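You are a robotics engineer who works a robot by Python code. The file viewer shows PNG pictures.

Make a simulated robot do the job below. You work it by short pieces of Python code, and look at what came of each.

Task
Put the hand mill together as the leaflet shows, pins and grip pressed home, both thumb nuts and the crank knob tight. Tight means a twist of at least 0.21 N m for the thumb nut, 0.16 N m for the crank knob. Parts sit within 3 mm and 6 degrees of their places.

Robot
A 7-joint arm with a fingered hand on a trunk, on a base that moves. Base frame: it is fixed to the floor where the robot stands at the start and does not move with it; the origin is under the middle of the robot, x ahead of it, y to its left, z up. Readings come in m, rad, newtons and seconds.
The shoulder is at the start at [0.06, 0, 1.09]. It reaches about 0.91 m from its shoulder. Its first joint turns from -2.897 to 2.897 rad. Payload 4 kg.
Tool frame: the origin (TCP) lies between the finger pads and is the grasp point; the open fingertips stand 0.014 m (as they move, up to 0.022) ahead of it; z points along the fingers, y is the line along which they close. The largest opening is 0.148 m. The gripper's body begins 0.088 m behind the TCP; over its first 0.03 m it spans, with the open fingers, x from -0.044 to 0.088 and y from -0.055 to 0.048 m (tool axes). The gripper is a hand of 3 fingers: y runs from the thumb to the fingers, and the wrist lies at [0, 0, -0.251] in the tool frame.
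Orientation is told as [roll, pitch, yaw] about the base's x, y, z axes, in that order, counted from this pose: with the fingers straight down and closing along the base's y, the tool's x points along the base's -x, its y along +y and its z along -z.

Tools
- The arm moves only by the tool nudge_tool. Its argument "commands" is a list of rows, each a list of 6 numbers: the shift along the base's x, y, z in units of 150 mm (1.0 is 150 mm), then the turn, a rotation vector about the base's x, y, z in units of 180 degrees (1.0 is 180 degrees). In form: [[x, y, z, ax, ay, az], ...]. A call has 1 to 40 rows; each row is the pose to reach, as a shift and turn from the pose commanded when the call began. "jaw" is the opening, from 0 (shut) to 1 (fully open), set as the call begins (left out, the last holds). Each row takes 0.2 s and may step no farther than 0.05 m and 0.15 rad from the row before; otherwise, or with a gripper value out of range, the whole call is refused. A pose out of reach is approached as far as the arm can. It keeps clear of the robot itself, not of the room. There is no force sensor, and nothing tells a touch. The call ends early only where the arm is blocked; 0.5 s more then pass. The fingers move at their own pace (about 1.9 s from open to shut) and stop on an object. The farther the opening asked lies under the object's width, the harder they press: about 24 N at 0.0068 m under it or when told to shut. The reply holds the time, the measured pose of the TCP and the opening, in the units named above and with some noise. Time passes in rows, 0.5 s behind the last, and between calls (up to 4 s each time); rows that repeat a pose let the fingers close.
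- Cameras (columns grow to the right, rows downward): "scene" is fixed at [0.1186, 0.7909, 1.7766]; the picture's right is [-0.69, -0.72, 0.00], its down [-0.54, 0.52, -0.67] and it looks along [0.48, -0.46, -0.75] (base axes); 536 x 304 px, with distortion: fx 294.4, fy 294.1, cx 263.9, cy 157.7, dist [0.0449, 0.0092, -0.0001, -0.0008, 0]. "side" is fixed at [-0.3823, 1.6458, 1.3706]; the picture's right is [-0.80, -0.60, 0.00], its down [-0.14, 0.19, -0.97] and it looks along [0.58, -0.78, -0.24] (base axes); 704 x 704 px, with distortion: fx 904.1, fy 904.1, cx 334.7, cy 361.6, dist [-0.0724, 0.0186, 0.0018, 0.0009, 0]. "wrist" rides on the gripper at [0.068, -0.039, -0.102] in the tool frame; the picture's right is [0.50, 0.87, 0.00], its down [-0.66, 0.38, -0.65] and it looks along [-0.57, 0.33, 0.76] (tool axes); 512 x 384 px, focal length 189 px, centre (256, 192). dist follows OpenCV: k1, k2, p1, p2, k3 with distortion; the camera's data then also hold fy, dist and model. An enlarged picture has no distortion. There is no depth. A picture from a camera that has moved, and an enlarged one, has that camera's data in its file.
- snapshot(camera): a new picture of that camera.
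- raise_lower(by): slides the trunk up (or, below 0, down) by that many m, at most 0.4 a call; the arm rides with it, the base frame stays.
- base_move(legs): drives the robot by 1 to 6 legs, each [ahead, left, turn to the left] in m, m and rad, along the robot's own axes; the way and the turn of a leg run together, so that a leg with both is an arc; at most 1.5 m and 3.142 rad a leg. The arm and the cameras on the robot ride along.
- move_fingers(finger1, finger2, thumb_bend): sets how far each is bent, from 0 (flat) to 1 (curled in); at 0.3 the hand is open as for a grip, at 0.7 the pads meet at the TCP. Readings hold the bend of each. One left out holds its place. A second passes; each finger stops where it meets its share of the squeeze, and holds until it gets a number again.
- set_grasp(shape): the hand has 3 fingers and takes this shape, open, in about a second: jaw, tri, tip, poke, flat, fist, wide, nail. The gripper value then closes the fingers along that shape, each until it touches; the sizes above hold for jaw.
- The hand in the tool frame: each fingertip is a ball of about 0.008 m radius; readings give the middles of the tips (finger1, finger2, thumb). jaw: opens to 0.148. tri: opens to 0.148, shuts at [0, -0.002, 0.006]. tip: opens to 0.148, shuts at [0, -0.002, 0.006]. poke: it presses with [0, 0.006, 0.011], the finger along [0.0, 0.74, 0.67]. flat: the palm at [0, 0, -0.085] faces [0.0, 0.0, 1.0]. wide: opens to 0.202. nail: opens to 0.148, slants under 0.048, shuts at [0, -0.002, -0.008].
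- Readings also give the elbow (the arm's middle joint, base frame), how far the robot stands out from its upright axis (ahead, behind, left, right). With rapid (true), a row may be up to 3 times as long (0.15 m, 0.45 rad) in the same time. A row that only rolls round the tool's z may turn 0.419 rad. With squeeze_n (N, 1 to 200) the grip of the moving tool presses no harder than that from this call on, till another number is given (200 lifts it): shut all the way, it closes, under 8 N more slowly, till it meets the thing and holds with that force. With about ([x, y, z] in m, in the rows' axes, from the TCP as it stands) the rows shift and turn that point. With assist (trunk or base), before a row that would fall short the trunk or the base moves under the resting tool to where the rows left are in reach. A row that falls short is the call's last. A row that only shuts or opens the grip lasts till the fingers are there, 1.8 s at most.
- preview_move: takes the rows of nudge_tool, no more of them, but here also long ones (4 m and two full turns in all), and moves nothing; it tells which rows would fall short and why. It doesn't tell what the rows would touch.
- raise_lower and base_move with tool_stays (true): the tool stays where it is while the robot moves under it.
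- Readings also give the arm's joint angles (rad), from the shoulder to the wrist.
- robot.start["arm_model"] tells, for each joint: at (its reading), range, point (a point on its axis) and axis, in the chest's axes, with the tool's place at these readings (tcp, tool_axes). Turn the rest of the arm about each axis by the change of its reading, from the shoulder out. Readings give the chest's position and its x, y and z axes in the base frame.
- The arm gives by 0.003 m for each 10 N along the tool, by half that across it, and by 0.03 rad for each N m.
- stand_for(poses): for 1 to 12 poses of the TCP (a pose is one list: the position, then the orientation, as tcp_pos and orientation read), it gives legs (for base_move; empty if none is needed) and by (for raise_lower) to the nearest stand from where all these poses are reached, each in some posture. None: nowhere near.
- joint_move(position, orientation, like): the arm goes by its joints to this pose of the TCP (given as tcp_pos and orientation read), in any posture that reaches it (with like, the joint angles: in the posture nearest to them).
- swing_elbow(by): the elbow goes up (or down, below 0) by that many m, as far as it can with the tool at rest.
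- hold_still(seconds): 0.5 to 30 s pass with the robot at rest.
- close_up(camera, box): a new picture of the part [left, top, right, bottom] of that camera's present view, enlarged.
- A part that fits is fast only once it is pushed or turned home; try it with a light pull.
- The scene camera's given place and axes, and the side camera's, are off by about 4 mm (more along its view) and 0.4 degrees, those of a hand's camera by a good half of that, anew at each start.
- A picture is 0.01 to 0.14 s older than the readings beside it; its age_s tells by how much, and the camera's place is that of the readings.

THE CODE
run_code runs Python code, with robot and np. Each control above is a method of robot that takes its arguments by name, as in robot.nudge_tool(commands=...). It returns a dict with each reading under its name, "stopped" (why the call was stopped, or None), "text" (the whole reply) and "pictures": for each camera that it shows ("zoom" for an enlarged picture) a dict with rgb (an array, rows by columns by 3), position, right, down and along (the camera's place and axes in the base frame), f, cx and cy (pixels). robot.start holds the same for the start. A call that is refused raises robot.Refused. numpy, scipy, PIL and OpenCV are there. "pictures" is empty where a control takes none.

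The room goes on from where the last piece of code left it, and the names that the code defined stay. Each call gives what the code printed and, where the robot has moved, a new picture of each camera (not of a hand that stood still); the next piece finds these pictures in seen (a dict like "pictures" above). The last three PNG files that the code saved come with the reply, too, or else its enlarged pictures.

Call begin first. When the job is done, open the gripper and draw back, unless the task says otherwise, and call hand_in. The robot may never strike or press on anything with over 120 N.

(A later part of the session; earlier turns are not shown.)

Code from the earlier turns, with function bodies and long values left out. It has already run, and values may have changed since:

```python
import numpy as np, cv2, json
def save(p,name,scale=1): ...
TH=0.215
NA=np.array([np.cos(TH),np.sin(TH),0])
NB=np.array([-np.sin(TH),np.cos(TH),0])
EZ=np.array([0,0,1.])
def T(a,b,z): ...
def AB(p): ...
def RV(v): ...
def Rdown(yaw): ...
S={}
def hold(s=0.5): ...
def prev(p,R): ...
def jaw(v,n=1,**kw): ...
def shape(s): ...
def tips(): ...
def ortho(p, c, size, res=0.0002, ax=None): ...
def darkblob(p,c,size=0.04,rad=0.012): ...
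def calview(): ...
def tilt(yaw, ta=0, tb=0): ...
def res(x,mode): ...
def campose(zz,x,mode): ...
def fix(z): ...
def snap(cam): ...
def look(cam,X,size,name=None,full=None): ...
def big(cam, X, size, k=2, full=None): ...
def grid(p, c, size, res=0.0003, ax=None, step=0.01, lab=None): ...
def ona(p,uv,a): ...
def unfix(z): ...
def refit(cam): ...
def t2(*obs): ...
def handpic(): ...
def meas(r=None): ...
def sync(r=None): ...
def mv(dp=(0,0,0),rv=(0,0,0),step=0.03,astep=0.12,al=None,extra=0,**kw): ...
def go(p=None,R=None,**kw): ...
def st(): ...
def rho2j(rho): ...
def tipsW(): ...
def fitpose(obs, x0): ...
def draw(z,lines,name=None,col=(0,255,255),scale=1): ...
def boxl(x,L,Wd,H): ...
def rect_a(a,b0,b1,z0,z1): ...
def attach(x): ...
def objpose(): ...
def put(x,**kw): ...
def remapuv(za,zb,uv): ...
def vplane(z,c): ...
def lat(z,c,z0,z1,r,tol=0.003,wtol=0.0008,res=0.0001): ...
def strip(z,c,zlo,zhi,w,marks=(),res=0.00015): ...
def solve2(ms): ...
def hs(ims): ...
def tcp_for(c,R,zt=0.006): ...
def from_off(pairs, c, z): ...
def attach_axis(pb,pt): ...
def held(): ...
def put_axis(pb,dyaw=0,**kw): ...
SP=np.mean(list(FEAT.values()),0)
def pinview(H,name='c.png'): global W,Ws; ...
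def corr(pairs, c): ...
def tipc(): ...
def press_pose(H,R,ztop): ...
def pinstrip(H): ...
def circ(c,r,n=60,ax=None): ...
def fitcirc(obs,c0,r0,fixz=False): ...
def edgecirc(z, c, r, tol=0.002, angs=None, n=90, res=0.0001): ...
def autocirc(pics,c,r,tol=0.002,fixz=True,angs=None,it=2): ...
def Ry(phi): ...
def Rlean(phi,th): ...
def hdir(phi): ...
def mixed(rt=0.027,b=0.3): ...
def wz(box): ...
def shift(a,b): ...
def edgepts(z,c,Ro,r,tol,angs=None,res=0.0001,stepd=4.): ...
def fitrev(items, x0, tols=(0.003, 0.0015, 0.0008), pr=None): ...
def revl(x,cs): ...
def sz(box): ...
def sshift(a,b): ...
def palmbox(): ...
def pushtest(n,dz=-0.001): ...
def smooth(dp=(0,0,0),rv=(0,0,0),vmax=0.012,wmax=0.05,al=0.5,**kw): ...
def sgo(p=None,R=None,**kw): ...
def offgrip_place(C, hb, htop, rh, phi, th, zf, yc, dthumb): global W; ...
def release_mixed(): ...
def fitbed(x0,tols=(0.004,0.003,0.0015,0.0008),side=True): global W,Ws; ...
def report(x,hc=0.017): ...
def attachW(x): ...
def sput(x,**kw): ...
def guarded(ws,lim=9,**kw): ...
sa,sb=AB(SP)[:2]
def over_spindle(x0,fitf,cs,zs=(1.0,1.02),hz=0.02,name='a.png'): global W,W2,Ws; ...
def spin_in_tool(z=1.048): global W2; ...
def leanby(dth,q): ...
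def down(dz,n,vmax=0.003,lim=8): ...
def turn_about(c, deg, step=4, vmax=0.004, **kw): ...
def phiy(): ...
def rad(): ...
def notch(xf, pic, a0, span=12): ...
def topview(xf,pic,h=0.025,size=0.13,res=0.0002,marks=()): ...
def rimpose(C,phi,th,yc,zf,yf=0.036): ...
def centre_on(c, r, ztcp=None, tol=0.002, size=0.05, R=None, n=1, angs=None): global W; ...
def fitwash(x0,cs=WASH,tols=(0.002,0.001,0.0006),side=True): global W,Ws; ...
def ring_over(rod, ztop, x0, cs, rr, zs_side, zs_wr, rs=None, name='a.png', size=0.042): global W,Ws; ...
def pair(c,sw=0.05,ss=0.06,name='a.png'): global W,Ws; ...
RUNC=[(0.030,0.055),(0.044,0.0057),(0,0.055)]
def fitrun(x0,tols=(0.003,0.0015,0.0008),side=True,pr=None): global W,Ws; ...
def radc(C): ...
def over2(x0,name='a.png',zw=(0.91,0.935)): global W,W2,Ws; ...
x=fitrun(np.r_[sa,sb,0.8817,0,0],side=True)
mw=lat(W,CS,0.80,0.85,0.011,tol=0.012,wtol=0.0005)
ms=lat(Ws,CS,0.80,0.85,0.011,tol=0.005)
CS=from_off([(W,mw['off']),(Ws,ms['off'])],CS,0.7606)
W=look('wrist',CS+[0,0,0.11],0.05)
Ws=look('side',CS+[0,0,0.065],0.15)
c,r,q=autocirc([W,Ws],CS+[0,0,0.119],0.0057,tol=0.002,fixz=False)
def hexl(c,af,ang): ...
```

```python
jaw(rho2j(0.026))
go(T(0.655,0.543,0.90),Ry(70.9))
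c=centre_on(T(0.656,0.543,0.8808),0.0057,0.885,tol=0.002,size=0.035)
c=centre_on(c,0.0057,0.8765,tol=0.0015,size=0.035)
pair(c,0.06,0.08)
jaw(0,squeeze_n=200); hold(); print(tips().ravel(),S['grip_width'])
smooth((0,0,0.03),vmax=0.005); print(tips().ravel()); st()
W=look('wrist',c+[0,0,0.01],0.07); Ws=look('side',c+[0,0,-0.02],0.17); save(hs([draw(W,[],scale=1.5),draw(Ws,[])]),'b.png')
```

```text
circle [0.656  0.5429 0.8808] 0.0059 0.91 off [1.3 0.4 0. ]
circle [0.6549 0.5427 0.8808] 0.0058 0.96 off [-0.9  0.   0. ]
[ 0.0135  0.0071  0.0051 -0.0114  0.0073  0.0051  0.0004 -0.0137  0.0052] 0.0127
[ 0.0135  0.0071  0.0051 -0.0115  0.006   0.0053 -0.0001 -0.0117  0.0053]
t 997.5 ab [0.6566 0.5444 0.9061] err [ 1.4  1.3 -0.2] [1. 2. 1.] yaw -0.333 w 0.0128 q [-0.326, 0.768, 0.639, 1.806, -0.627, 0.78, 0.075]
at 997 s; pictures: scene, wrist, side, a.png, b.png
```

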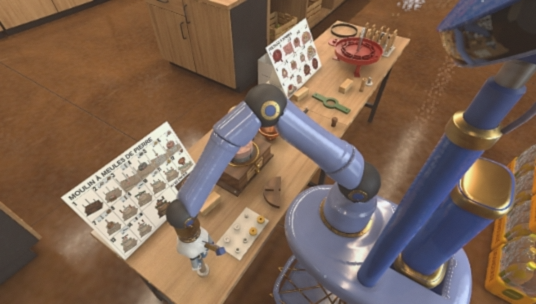

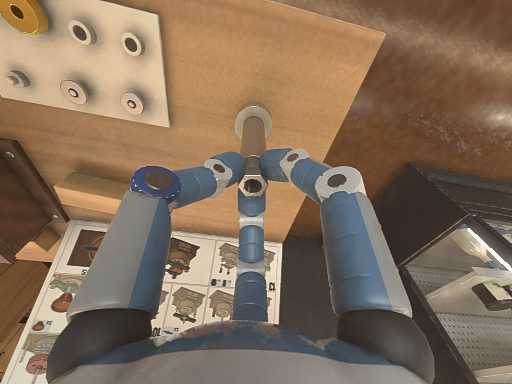

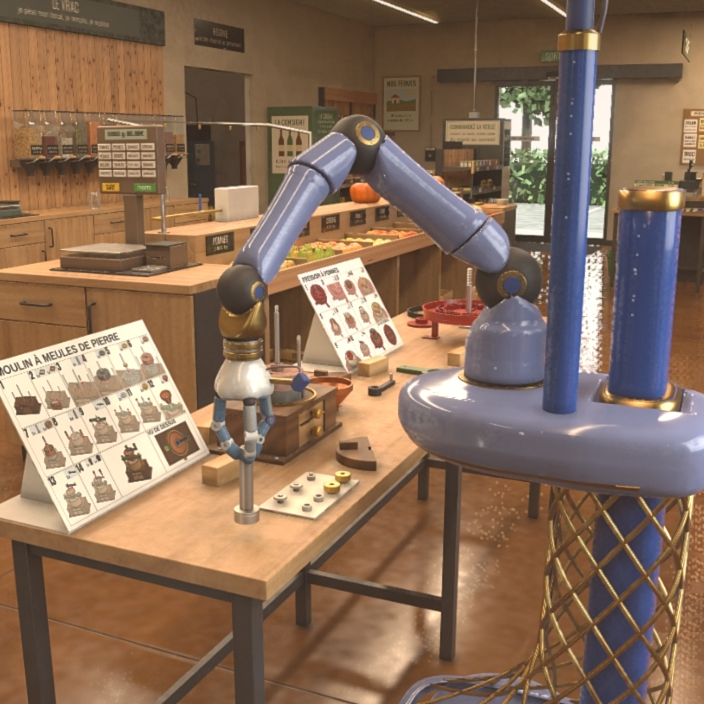

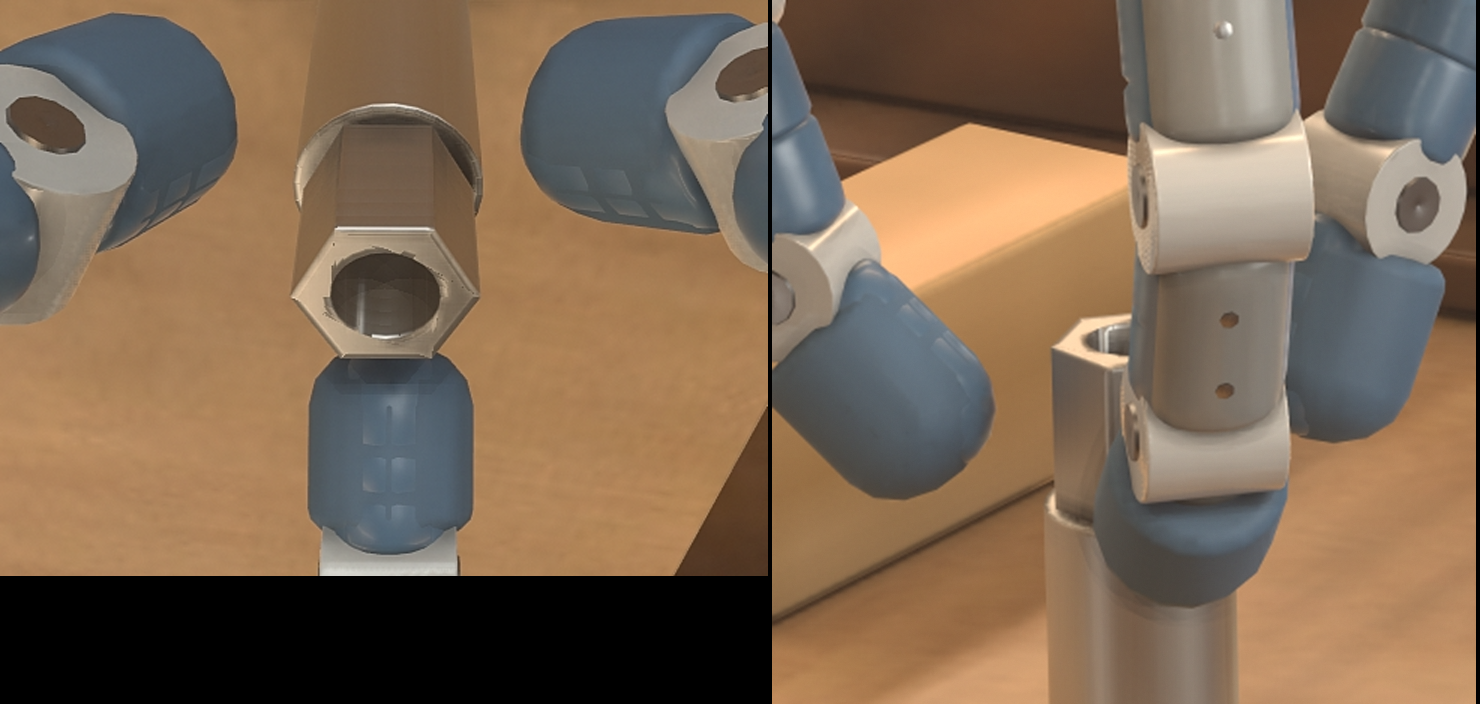

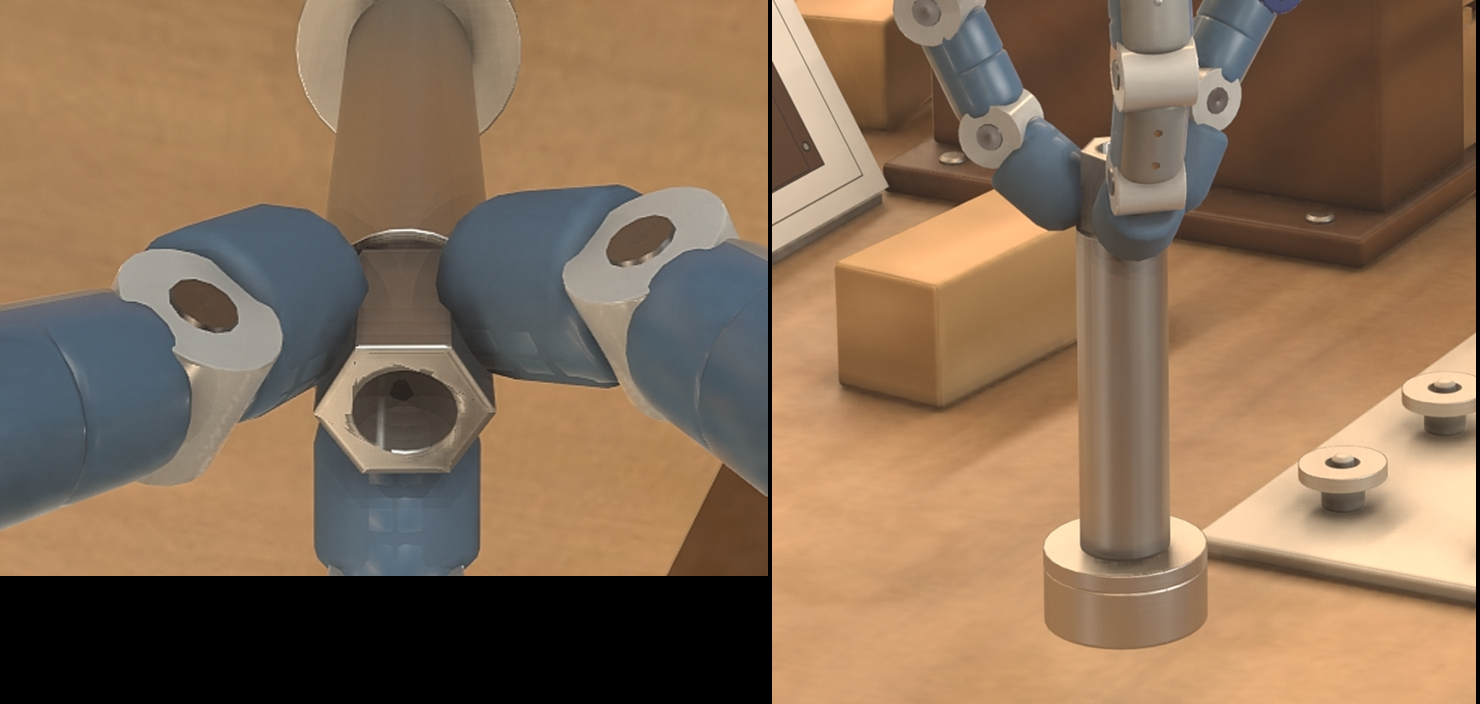

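```python
print(prev(T(sa,sb,1.18),Ry(89.5)))
sgo(T(0.68,0.48,1.05),Ry(80),vmax=0.025); sgo(T(0.75,0.27,1.19),Ry(89.5),vmax=0.025); sgo(T(sa,sb,1.19),Ry(89.5),vmax=0.02); sgo(T(sa,sb,1.173),Ry(89.5),vmax=0.01); st()
def L_(m): return [[m['c']+m[k]*m['e']+[0,0,dz] for dz in (m['z0']-m['c'][2],m['z1']-m['c'][2])] for k in ('xl','xr')]
def sleeve_meas(name='a.png'):
    global W,Ws
    zb=S['mp'][2]-0.116
    W=look('wrist',np.r_[SP[:2],zb+0.02],0.11); Ws=look('side',np.r_[SP[:2],zb+0.03],0.16)
    w1=lat(W,SP,zb+0.03,zb+0.045,0.011,tol=0.005,wtol=0.0005); w2=lat(W,SP,zb+0.062,zb+0.075,0.011,tol=0.005,wtol=0.0005); w0=lat(W,SP,0.94,min(0.97,zb-0.065),0.005,tol=0.004,wtol=0.0005)
    s1=lat(Ws,SP,zb+0.025,zb+0.04,0.011,tol=0.005,wtol=0.0005); s2=lat(Ws,SP,zb+0.07,zb+0.085,0.011,tol=0.005,wtol=0.0005); s0=lat(Ws,SP,zb-0.045,zb-0.03,0.005,tol=0.004,wtol=0.0005)
    for n,ms_ in (('wrist',(w0,w1,w2)),('side',(s0,s1,s2))): print(n,[(round(m['c'][2],3),round(m['off']*1e3,2),round(m['r']*1e3,2)) for m in ms_])
    save(hs([draw(W,L_(w0)+L_(w1)+L_(w2),scale=1.8),draw(Ws,L_(s0)+L_(s1)+L_(s2))]),name)
    return (w0,w1,w2),(s0,s1,s2)
mw,ms=sleeve_meas()
```

```text
every row is in reach
fingertips at the last pose, as now bent (base frame): [[0.787, 0.271, 1.176], [0.811, 0.275, 1.176], [0.804, 0.255, 1.176]]
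t 1008.5 ab [0.8414 0.0917 1.1737] err [-0.2  0.9  0.7] [-0. -2. -1.] yaw -0.01 w 0.0128 q [0.73, 0.595, 0.841, 1.206, -0.433, 1.515, -1.497]
wrist [(np.float64(0.955), np.float64(0.2), np.float64(4.94)), (np.float64(1.095), np.float64(-1.4), np.float64(10.83)), (np.float64(1.126), np.float64(-1.58), np.float64(10.91))]
side [(np.float64(1.02), np.float64(-0.45), np.float64(5.0)), (np.float64(1.09), np.float64(-1.99), np.float64(11.01)), (np.float64(1.135), np.float64(-1.17), np.float64(10.98))]
at 1008 s; pictures: scene, wrist, side, a.png
```

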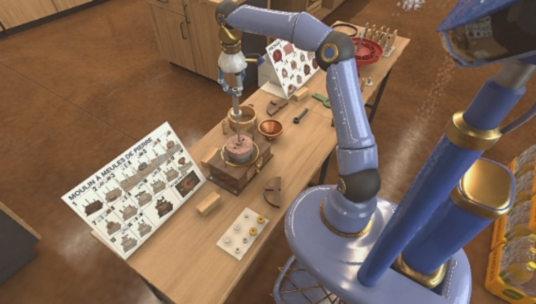

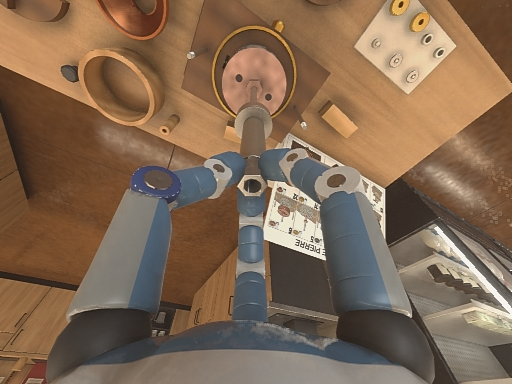

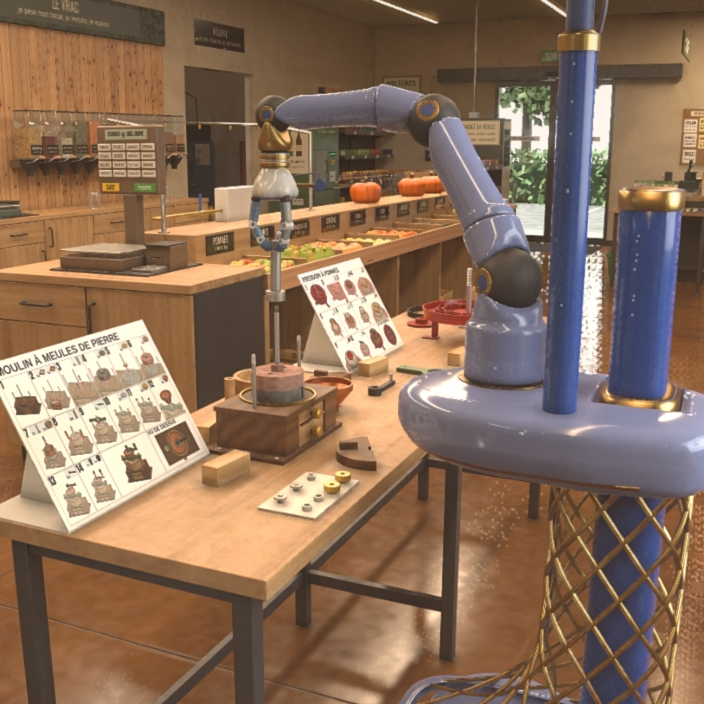

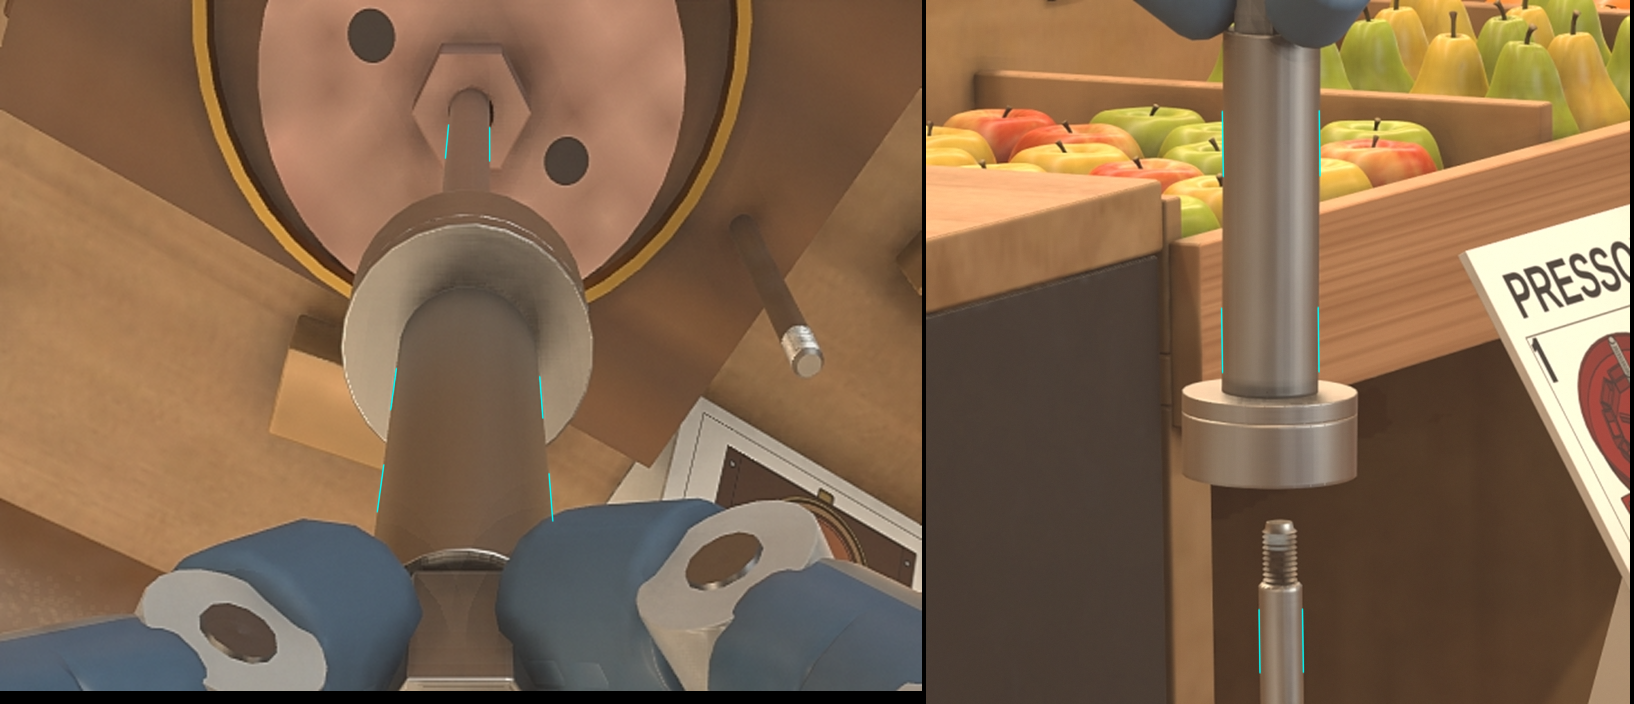

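```python
def sleeve_fix(mw,ms,dz=0,gain=1.0):
    zb=S['mp'][2]-0.116; zq=zb+0.013; D=[]; rv=np.zeros(3)
    for (m0,m1,m2),sl0 in ((mw,0.0),(ms,-0.003)):
        sl=(m2['off']-m1['off'])/(m2['c'][2]-m1['c'][2]); o=m1['off']+sl*(zq-m1['c'][2])-(m0['off']+sl0*(zq-m0['c'][2]))
        D.append((m0['e'],-o,-(sl-sl0)))
    E=np.array([d[0][:2] for d in D]); dp=np.r_[np.linalg.solve(E,[d[1] for d in D]),0]; dt=np.r_[np.linalg.solve(E,[d[2] for d in D]),0]
    rv=np.cross(EZ,dt)*gain; print('shift',(AB(dp)*1e3).round(2),'tilt',(AB(dt)*1e3).round(1))
    arm=np.array([0,0,0.103]); smooth(gain*dp+RV(rv)@arm-arm+[0,0,dz],rv,vmax=0.003,al=0)
sleeve_fix(mw,ms,-0.012); mw,ms=sleeve_meas()
```

```text
shift [-0.86 -2.06  0.  ] tilt [21.8  4.3  0. ]
wrist [(np.float64(0.955), np.float64(0.47), np.float64(4.99)), (np.float64(1.083), np.float64(0.71), np.float64(10.94)), (np.float64(1.114), np.float64(0.59), np.float64(10.92))]
side [(np.float64(1.008), np.float64(-0.44), np.float64(5.0)), (np.float64(1.078), np.float64(-0.78), np.float64(11.04)), (np.float64(1.123), np.float64(-1.0), np.float64(10.96))]
at 1010 s; pictures: scene, wrist, side, a.png
```

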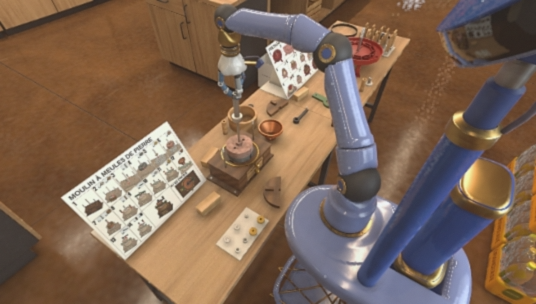

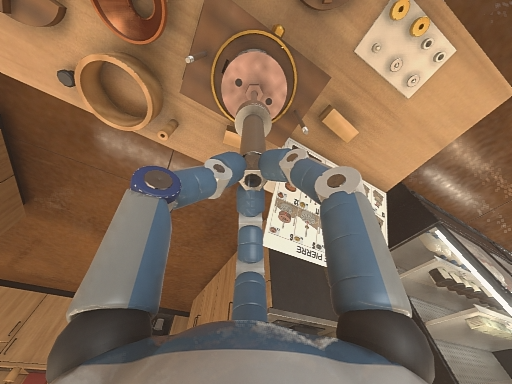

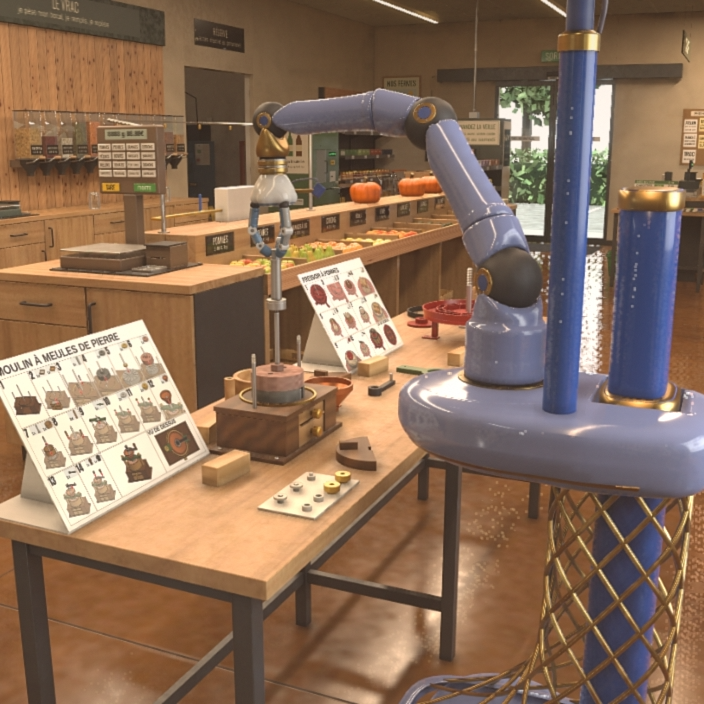

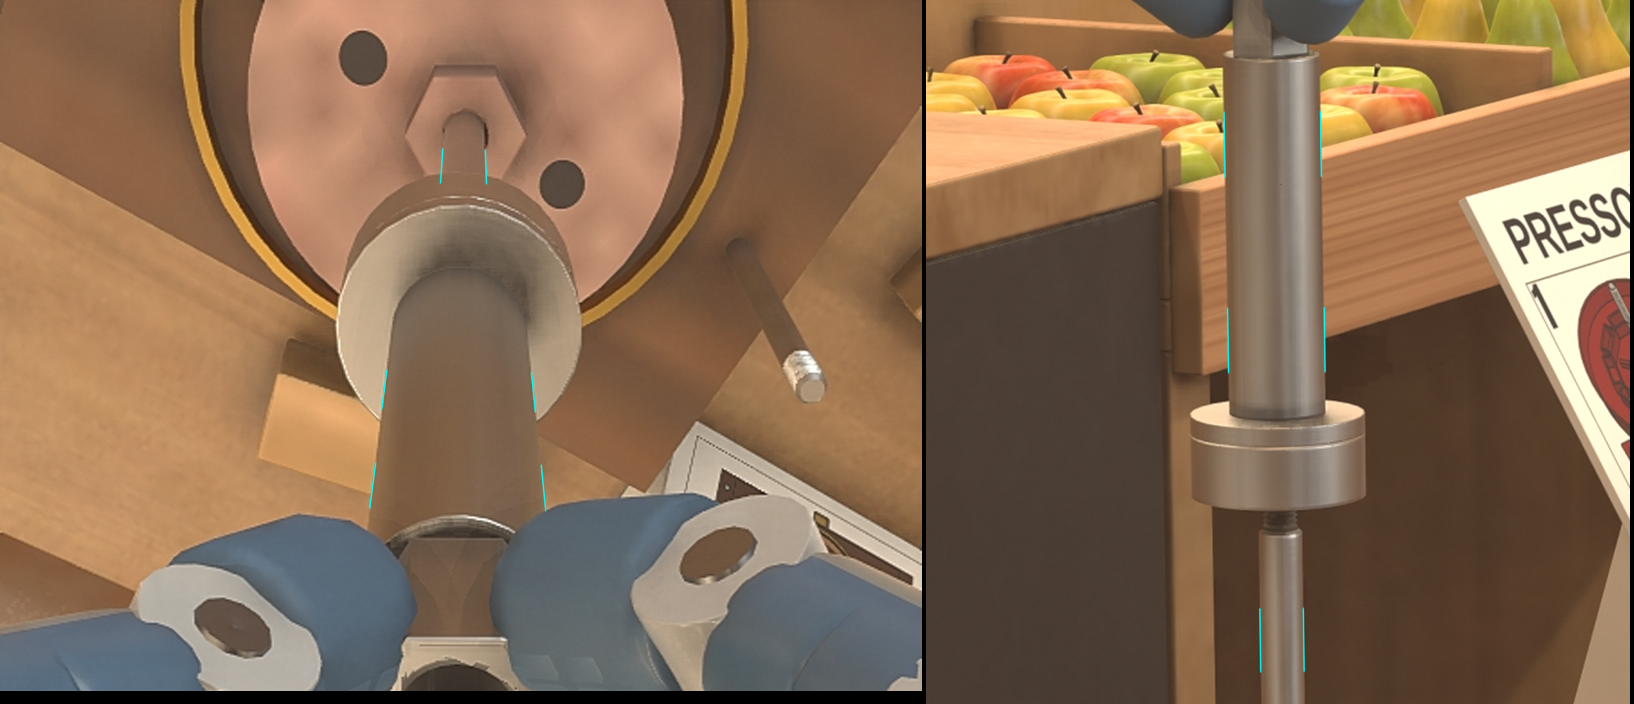

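```python
bx=[222,140,286,188]; ref=wz(bx)
def down2(dzs,vmax=0.003,lim=8,emax=5):
    for dz in dzs:
        r=smooth((0,0,dz),vmax=vmax,al=0); s_=shift(ref,wz(bx)); print('z',S['mp'][2].round(4),'shift',s_,'err',S['err'].round(1),S['erot'].round(0))
        if max(abs(s_[0]),abs(s_[1]))>lim or S['err'][2]>emax or r['stopped']: print('HALT'); return False
    return True
ok=down2([-0.006]*5+[-0.02]*4+[-0.003],lim=15)
pair(np.r_[SP[:2],0.93],0.08,0.08)
```

```text
z 1.1563 shift (0, 0, 1.0) err [1.  1.4 1. ] [ 2. -3. -2.]
z 1.1493 shift (0, 0, 1.0) err [ 0.2 -0.5  0. ] [ 1. -2. -2.]
z 1.1432 shift (1, 1, 0.99) err [ 1.6 -1.3 -0.1] [ 1. -2. -2.]
z 1.1369 shift (0, 0, 0.99) err [-0.1  0.1 -0.4] [ 1. -2. -2.]
z 1.1318 shift (0, 1, 0.99) err [-0.1 -0.9  0.5] [ 1. -3. -2.]
z 1.1115 shift (0, 1, 0.99) err [1.6 0.8 0.2] [ 1. -3. -3.]
z 1.0914 shift (0, 1, 0.99) err [0.5 0.2 0. ] [ 1. -2. -2.]
z 1.0711 shift (0, 1, 0.98) err [-0.2  0.1 -0.2] [ 1. -2. -2.]
z 1.0515 shift (0, 0, 0.98) err [-0.3 -0.5  0.2] [ 1. -2. -2.]
z 1.0494 shift (0, 0, 0.98) err [0.1 0.1 1.1] [ 1. -3. -2.]
at 1029 s; pictures: scene, wrist, side, a.png
```

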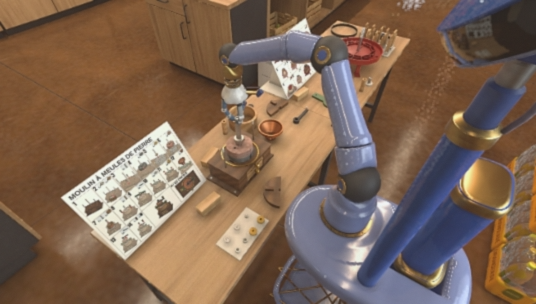

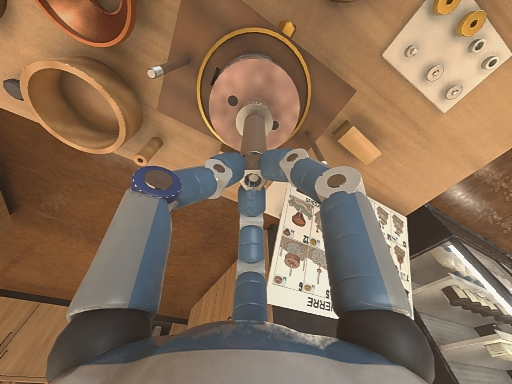

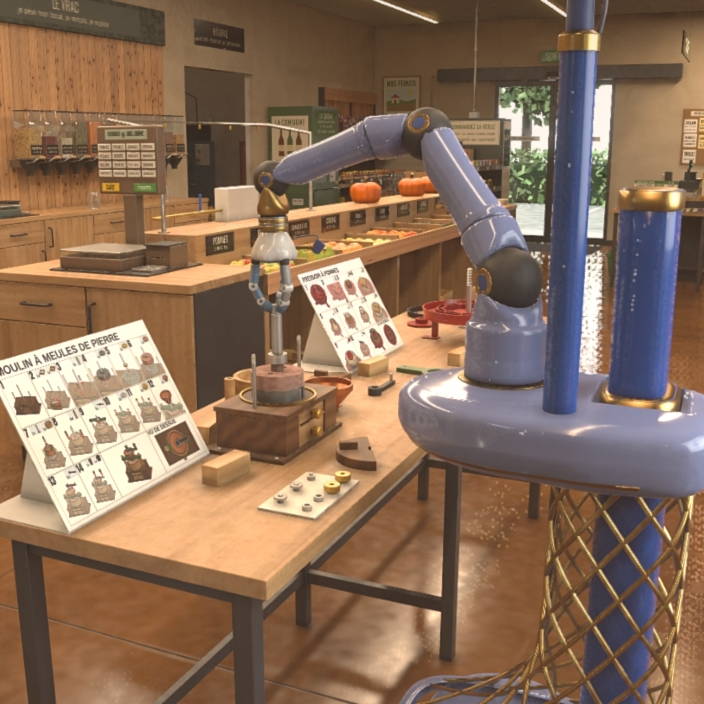

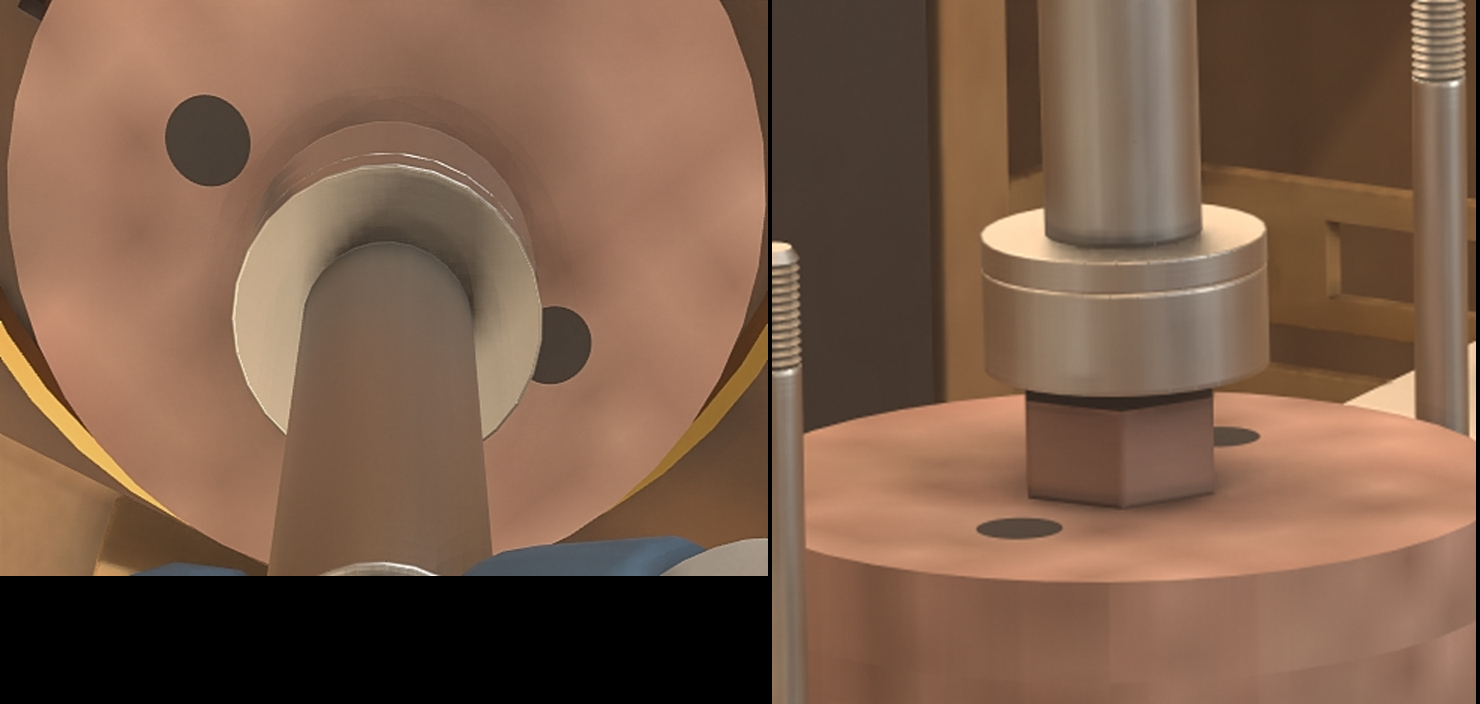

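```python
ok=down2([-0.003]*6,vmax=0.001,lim=15,emax=2.8)
pair(np.r_[SP[:2],0.93],0.08,0.08)
```

```text
z 1.0464 shift (1, 0, 0.98) err [0.6 0.6 1.1] [ 0. -2. -3.]
z 1.0448 shift (-1, 1, 0.98) err [-0.3  0.6  2.5] [ 1. -3. -2.]
z 1.0453 shift (-1, 4, 0.96) err [ 0.3 -0.5  6. ] [ 1. -5. -2.]
HALT
at 1033 s; pictures: scene, wrist, side, a.png
```

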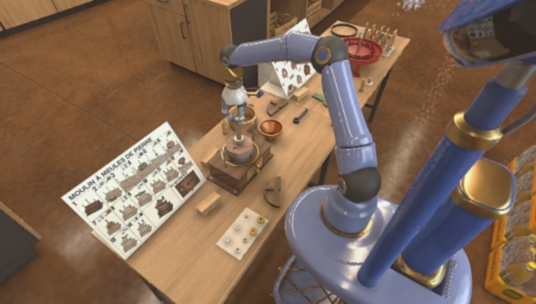

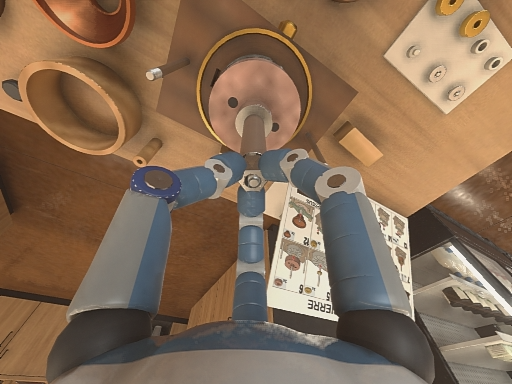

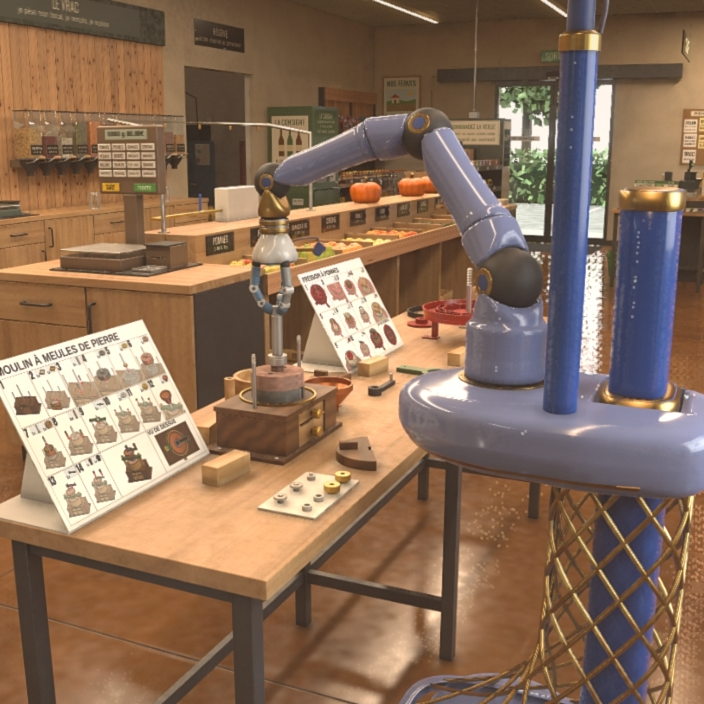

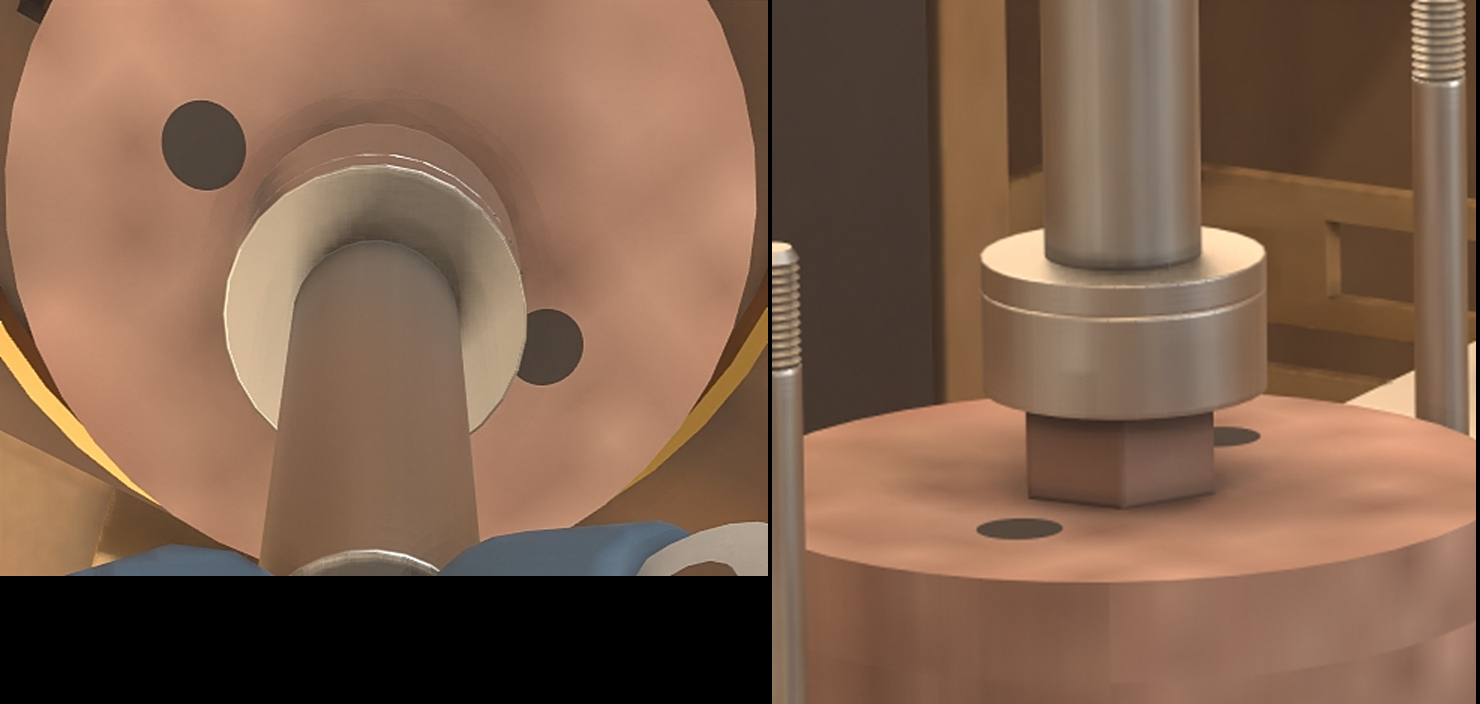

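```python
ew=mw[0]['e']
smooth((0,0,0.007),vmax=0.002,al=0); smooth(0.001*ew,al=0); 
smooth((0,0,-0.004),vmax=0.001,al=0); print(S['mp'][2].round(4),S['err'].round(1))
def sleeve_z():
    global Ws
    Ws=look('side',np.r_[SP[:2],0.93],0.08); im=ortho(Ws,np.r_[SP[:2],0.96],(0.004,0.06),0.0001,(vplane(Ws,SP)[0],-EZ))[0]; return Ws
z0=sleeve_z()
def dzpx(z0,z1,box=(215,200,490,300)):
    A=cv2.cvtColor(np.asarray(z0['rgb']).astype(np.uint8),cv2.COLOR_RGB2GRAY).astype(np.float32); B=cv2.cvtColor(np.asarray(z1['rgb']).astype(np.uint8),cv2.COLOR_RGB2GRAY).astype(np.float32)
    t=A[box[1]:box[3],box[0]:box[2]]; r=cv2.matchTemplate(B,t,cv2.TM_CCOEFF_NORMED); _,m,_,l=cv2.minMaxLoc(r); return l[0]-box[0],l[1]-box[1],round(m,2)
for d in (3,-6,3):
    turn_about(S['cp'],d,step=1); print(phiy(),S['mp'][2].round(4),S['err'].round(1),dzpx(z0,sleeve_z(),(215,225,490,335)))
pair(np.r_[SP[:2],0.93],0.08,0.08)
```

```text
1.046 [-0.   0.6  3.7]
92.4 1.0461 [-0.5  0.3  3.8] (1, 0, 0.99)
86.8 1.0462 [-0.3  1.1  3.8] (-2, 0, 0.99)
89.5 1.0459 [-0.3  0.8  3.6] (-2, 0, 0.99)
at 1042 s; pictures: scene, wrist, side, a.png
```

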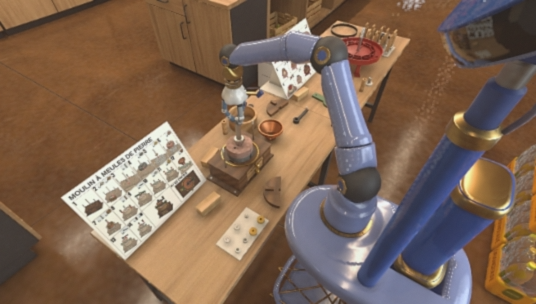

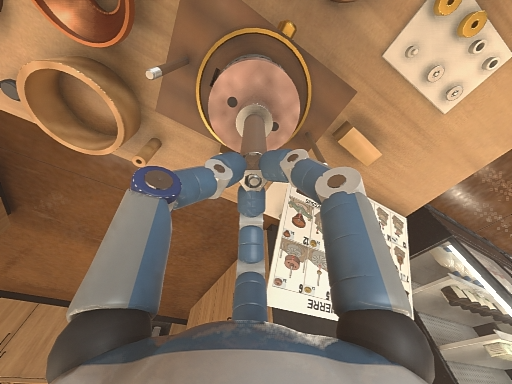

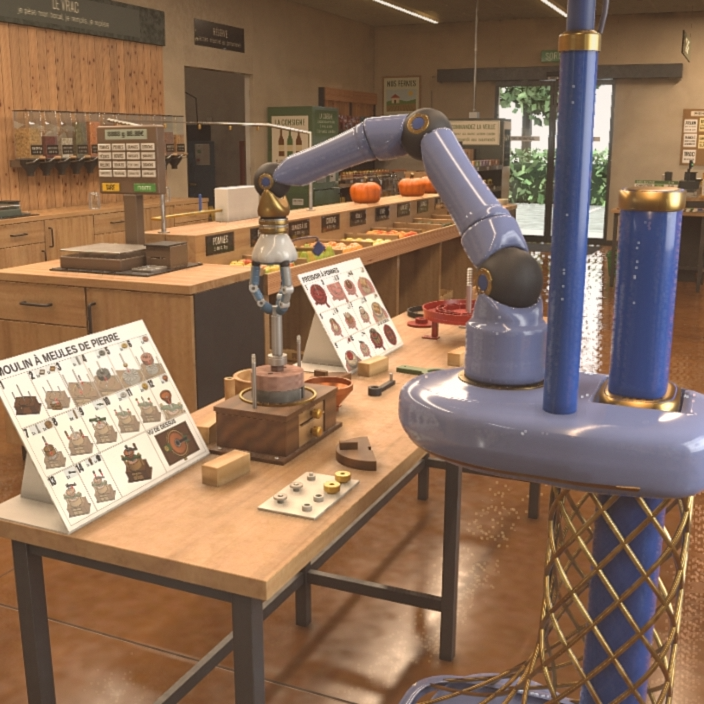

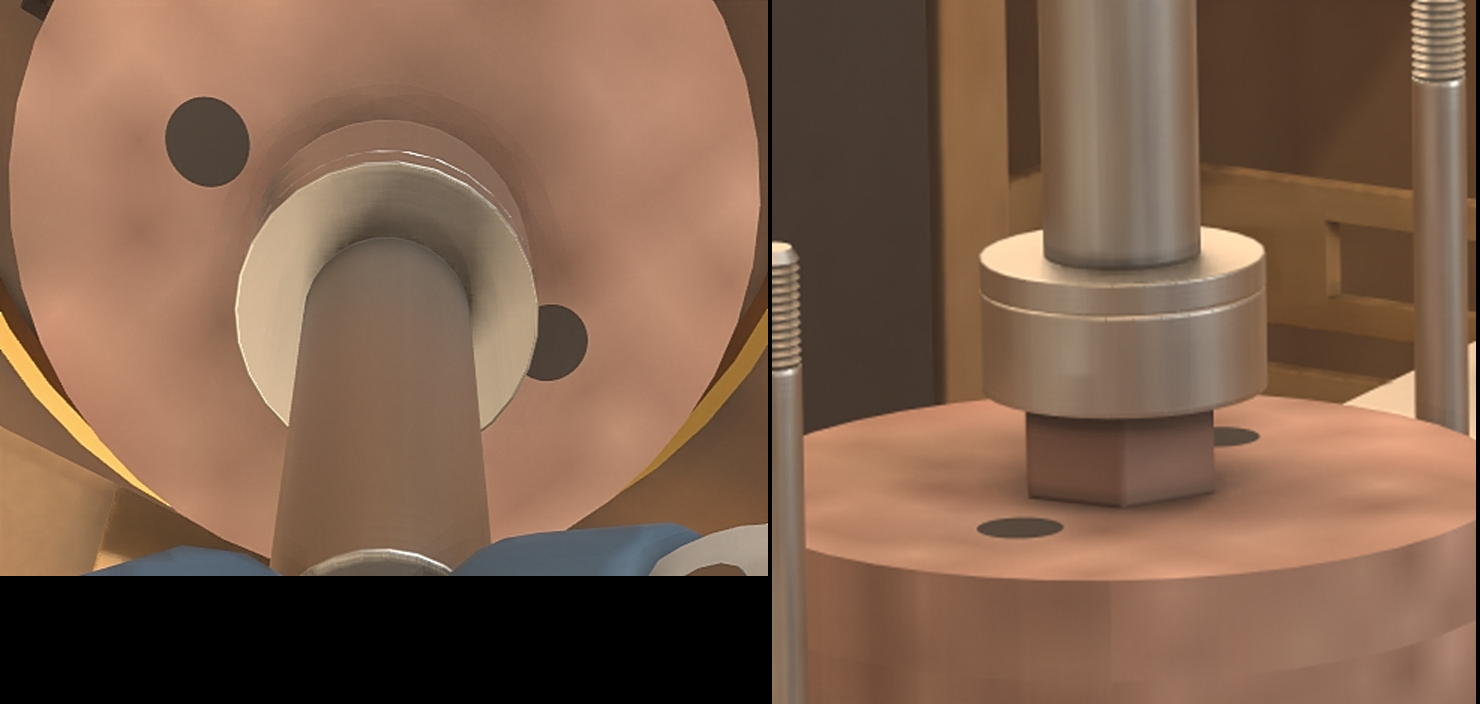

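```python
smooth((0,0,0.006),vmax=0.002,al=0); turn_about(S['cp'],-30,step=4); print(phiy(),S['err'].round(1))
ref=wz(bx)
for i in range(6):
    smooth((0,0,-0.003),vmax=0.001,al=0); print(S['mp'][2].round(4),S['err'].round(1),dzpx(z0,sleeve_z(),(215,225,490,335)))
    if S['err'][2]>3.2: break
pair(np.r_[SP[:2],0.93],0.08,0.08)
```

```text
59.5 [ 0.1  0.1 -0.2]
1.0463 [-0.3 -0.2  1. ] (-2, -1, 0.99)
1.0459 [-0.3 -0.4  3.6] (-2, 0, 1.0)
at 1049 s; pictures: scene, wrist, side, a.png
```

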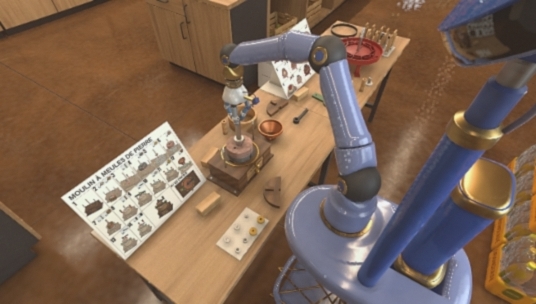

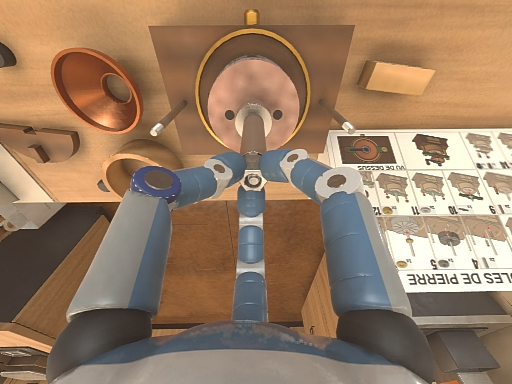

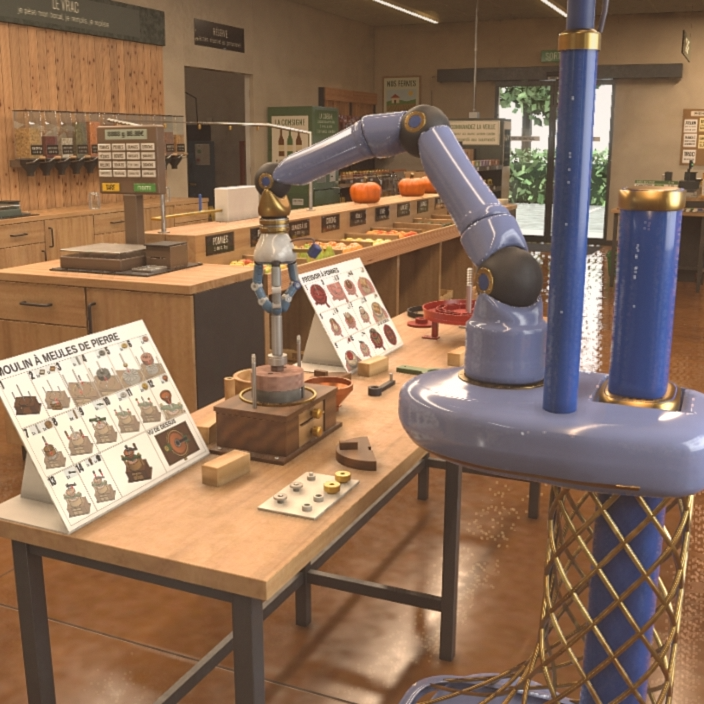

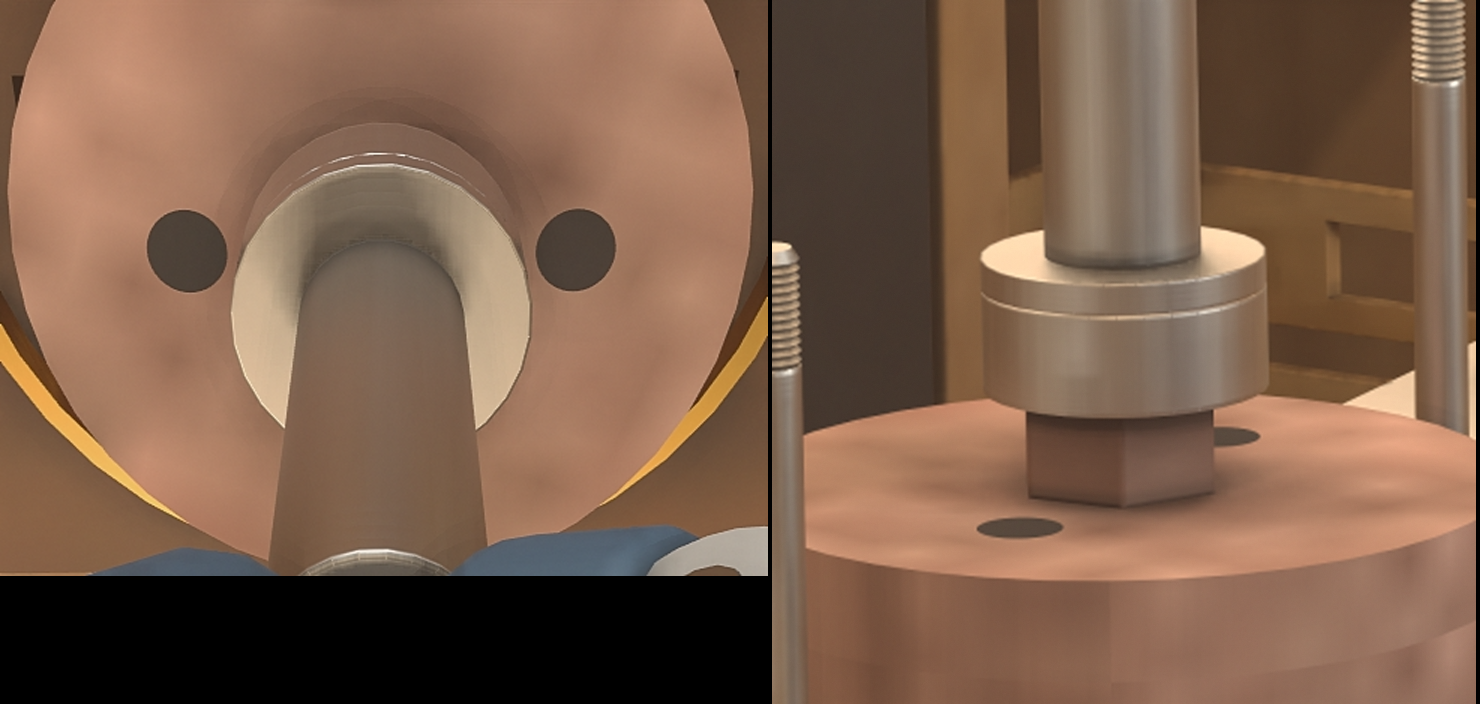

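```python
es=vplane(Ws,SP)[0]
def offs():
    global Ws,W
    Ws=look('side',np.r_[SP[:2],0.93],0.08); W=look('wrist',np.r_[SP[:2],0.925],0.125)
    zb=S['mp'][2]-0.1205
    a=lat(Ws,SP,zb+0.003,zb+0.009,0.020,tol=0.003); b=lat(Ws,SP,0.8865,0.905,0.055,tol=0.003) if False else None
    Ws2=look('side',np.r_[SP[:2],0.92],0.125); a=lat(Ws2,SP,zb+0.003,zb+0.009,0.020,tol=0.003); b=lat(Ws2,SP,0.888,0.905,0.055,tol=0.003)
    c1,r1,q1=autocirc([W],np.r_[SP[:2],0.9114],0.055,tol=0.003); c2,r2,q2=autocirc([W],np.r_[SP[:2],zb+0.018],0.020,tol=0.003)
    e=vplane(W,SP)[0]
    print('side: sleeve',round(a['off']*1e3,2),round(a['r']*1e3,2),'runner',round(b['off']*1e3,2),round(b['r']*1e3,2),'| wrist: sleeve-runner',round((c2-c1)@e*1e3,2),round(r1,4),round(r2,4))
    return np.r_[np.linalg.solve(np.array([a['e'][:2],e[:2]]),[b['off']-a['off'],(c1-c2)@e]),0]
smooth((0,0,0.005),vmax=0.002,al=0); turn_about(S['cp'],22,step=4)
for i in range(3):
    d=offs(); print((AB(d)*1e3).round(2))
    if np.linalg.norm(d)<0.0002: break
    smooth(d*1.2,al=0)
smooth((0,0,-0.003),vmax=0.001,al=0); print(S['err'].round(1))
for i in range(21):
    turn_about(S['cp'],3,step=1.5); s_=dzpx(z0,sleeve_z(),(215,225,490,335)); print(phiy(),S['err'][2].round(1),s_)
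    if s_[1]>4: break
pair(np.r_[SP[:2],0.93],0.08,0.08)
```

```text
side: sleeve 0.6 20.01 runner -0.72 55.18 | wrist: sleeve-runner 0.05 0.055 0.0199
[1.22 0.52 0.  ]
side: sleeve 0.74 20.04 runner -0.72 55.18 | wrist: sleeve-runner 0.11 0.055 0.0199
[1.31 0.63 0.  ]
side: sleeve 0.81 20.04 runner -0.72 55.18 | wrist: sleeve-runner 0.17 0.0551 0.0199
[1.34 0.72 0.  ]
[-3.7 -1.   1.9]
84.6 1.8 (2, -3, 0.97)
87.3 1.1 (2, -1, 0.97)
90.3 1.6 (2, -1, 0.97)
93.6 1.5 (2, -1, 0.96)
96.7 1.5 (1, -1, 0.95)
99.4 1.3 (0, -1, 0.95)
102.3 1.5 (1, -1, 0.95)
105.6 1.0 (1, -1, 0.95)
108.6 0.9 (1, -1, 0.95)
111.4 1.6 (1, -1, 0.95)
114.4 0.7 (-2, -1, 0.94)
117.3 1.5 (-2, -1, 0.95)
120.3 1.3 (-3, -1, 0.94)
123.3 1.1 (-4, -1, 0.94)
126.5 1.1 (-4, 0, 0.94)
129.7 1.6 (-5, -1, 0.94)
132.3 1.4 (-4, -1, 0.94)
135.6 1.7 (-1, -1, 0.94)
138.6 1.8 (-1, -1, 0.95)
141.2 1.6 (-1, -1, 0.95)
144.5 1.0 (-2, -1, 0.96)
at 1075 s; pictures: scene, wrist, side, a.png
```

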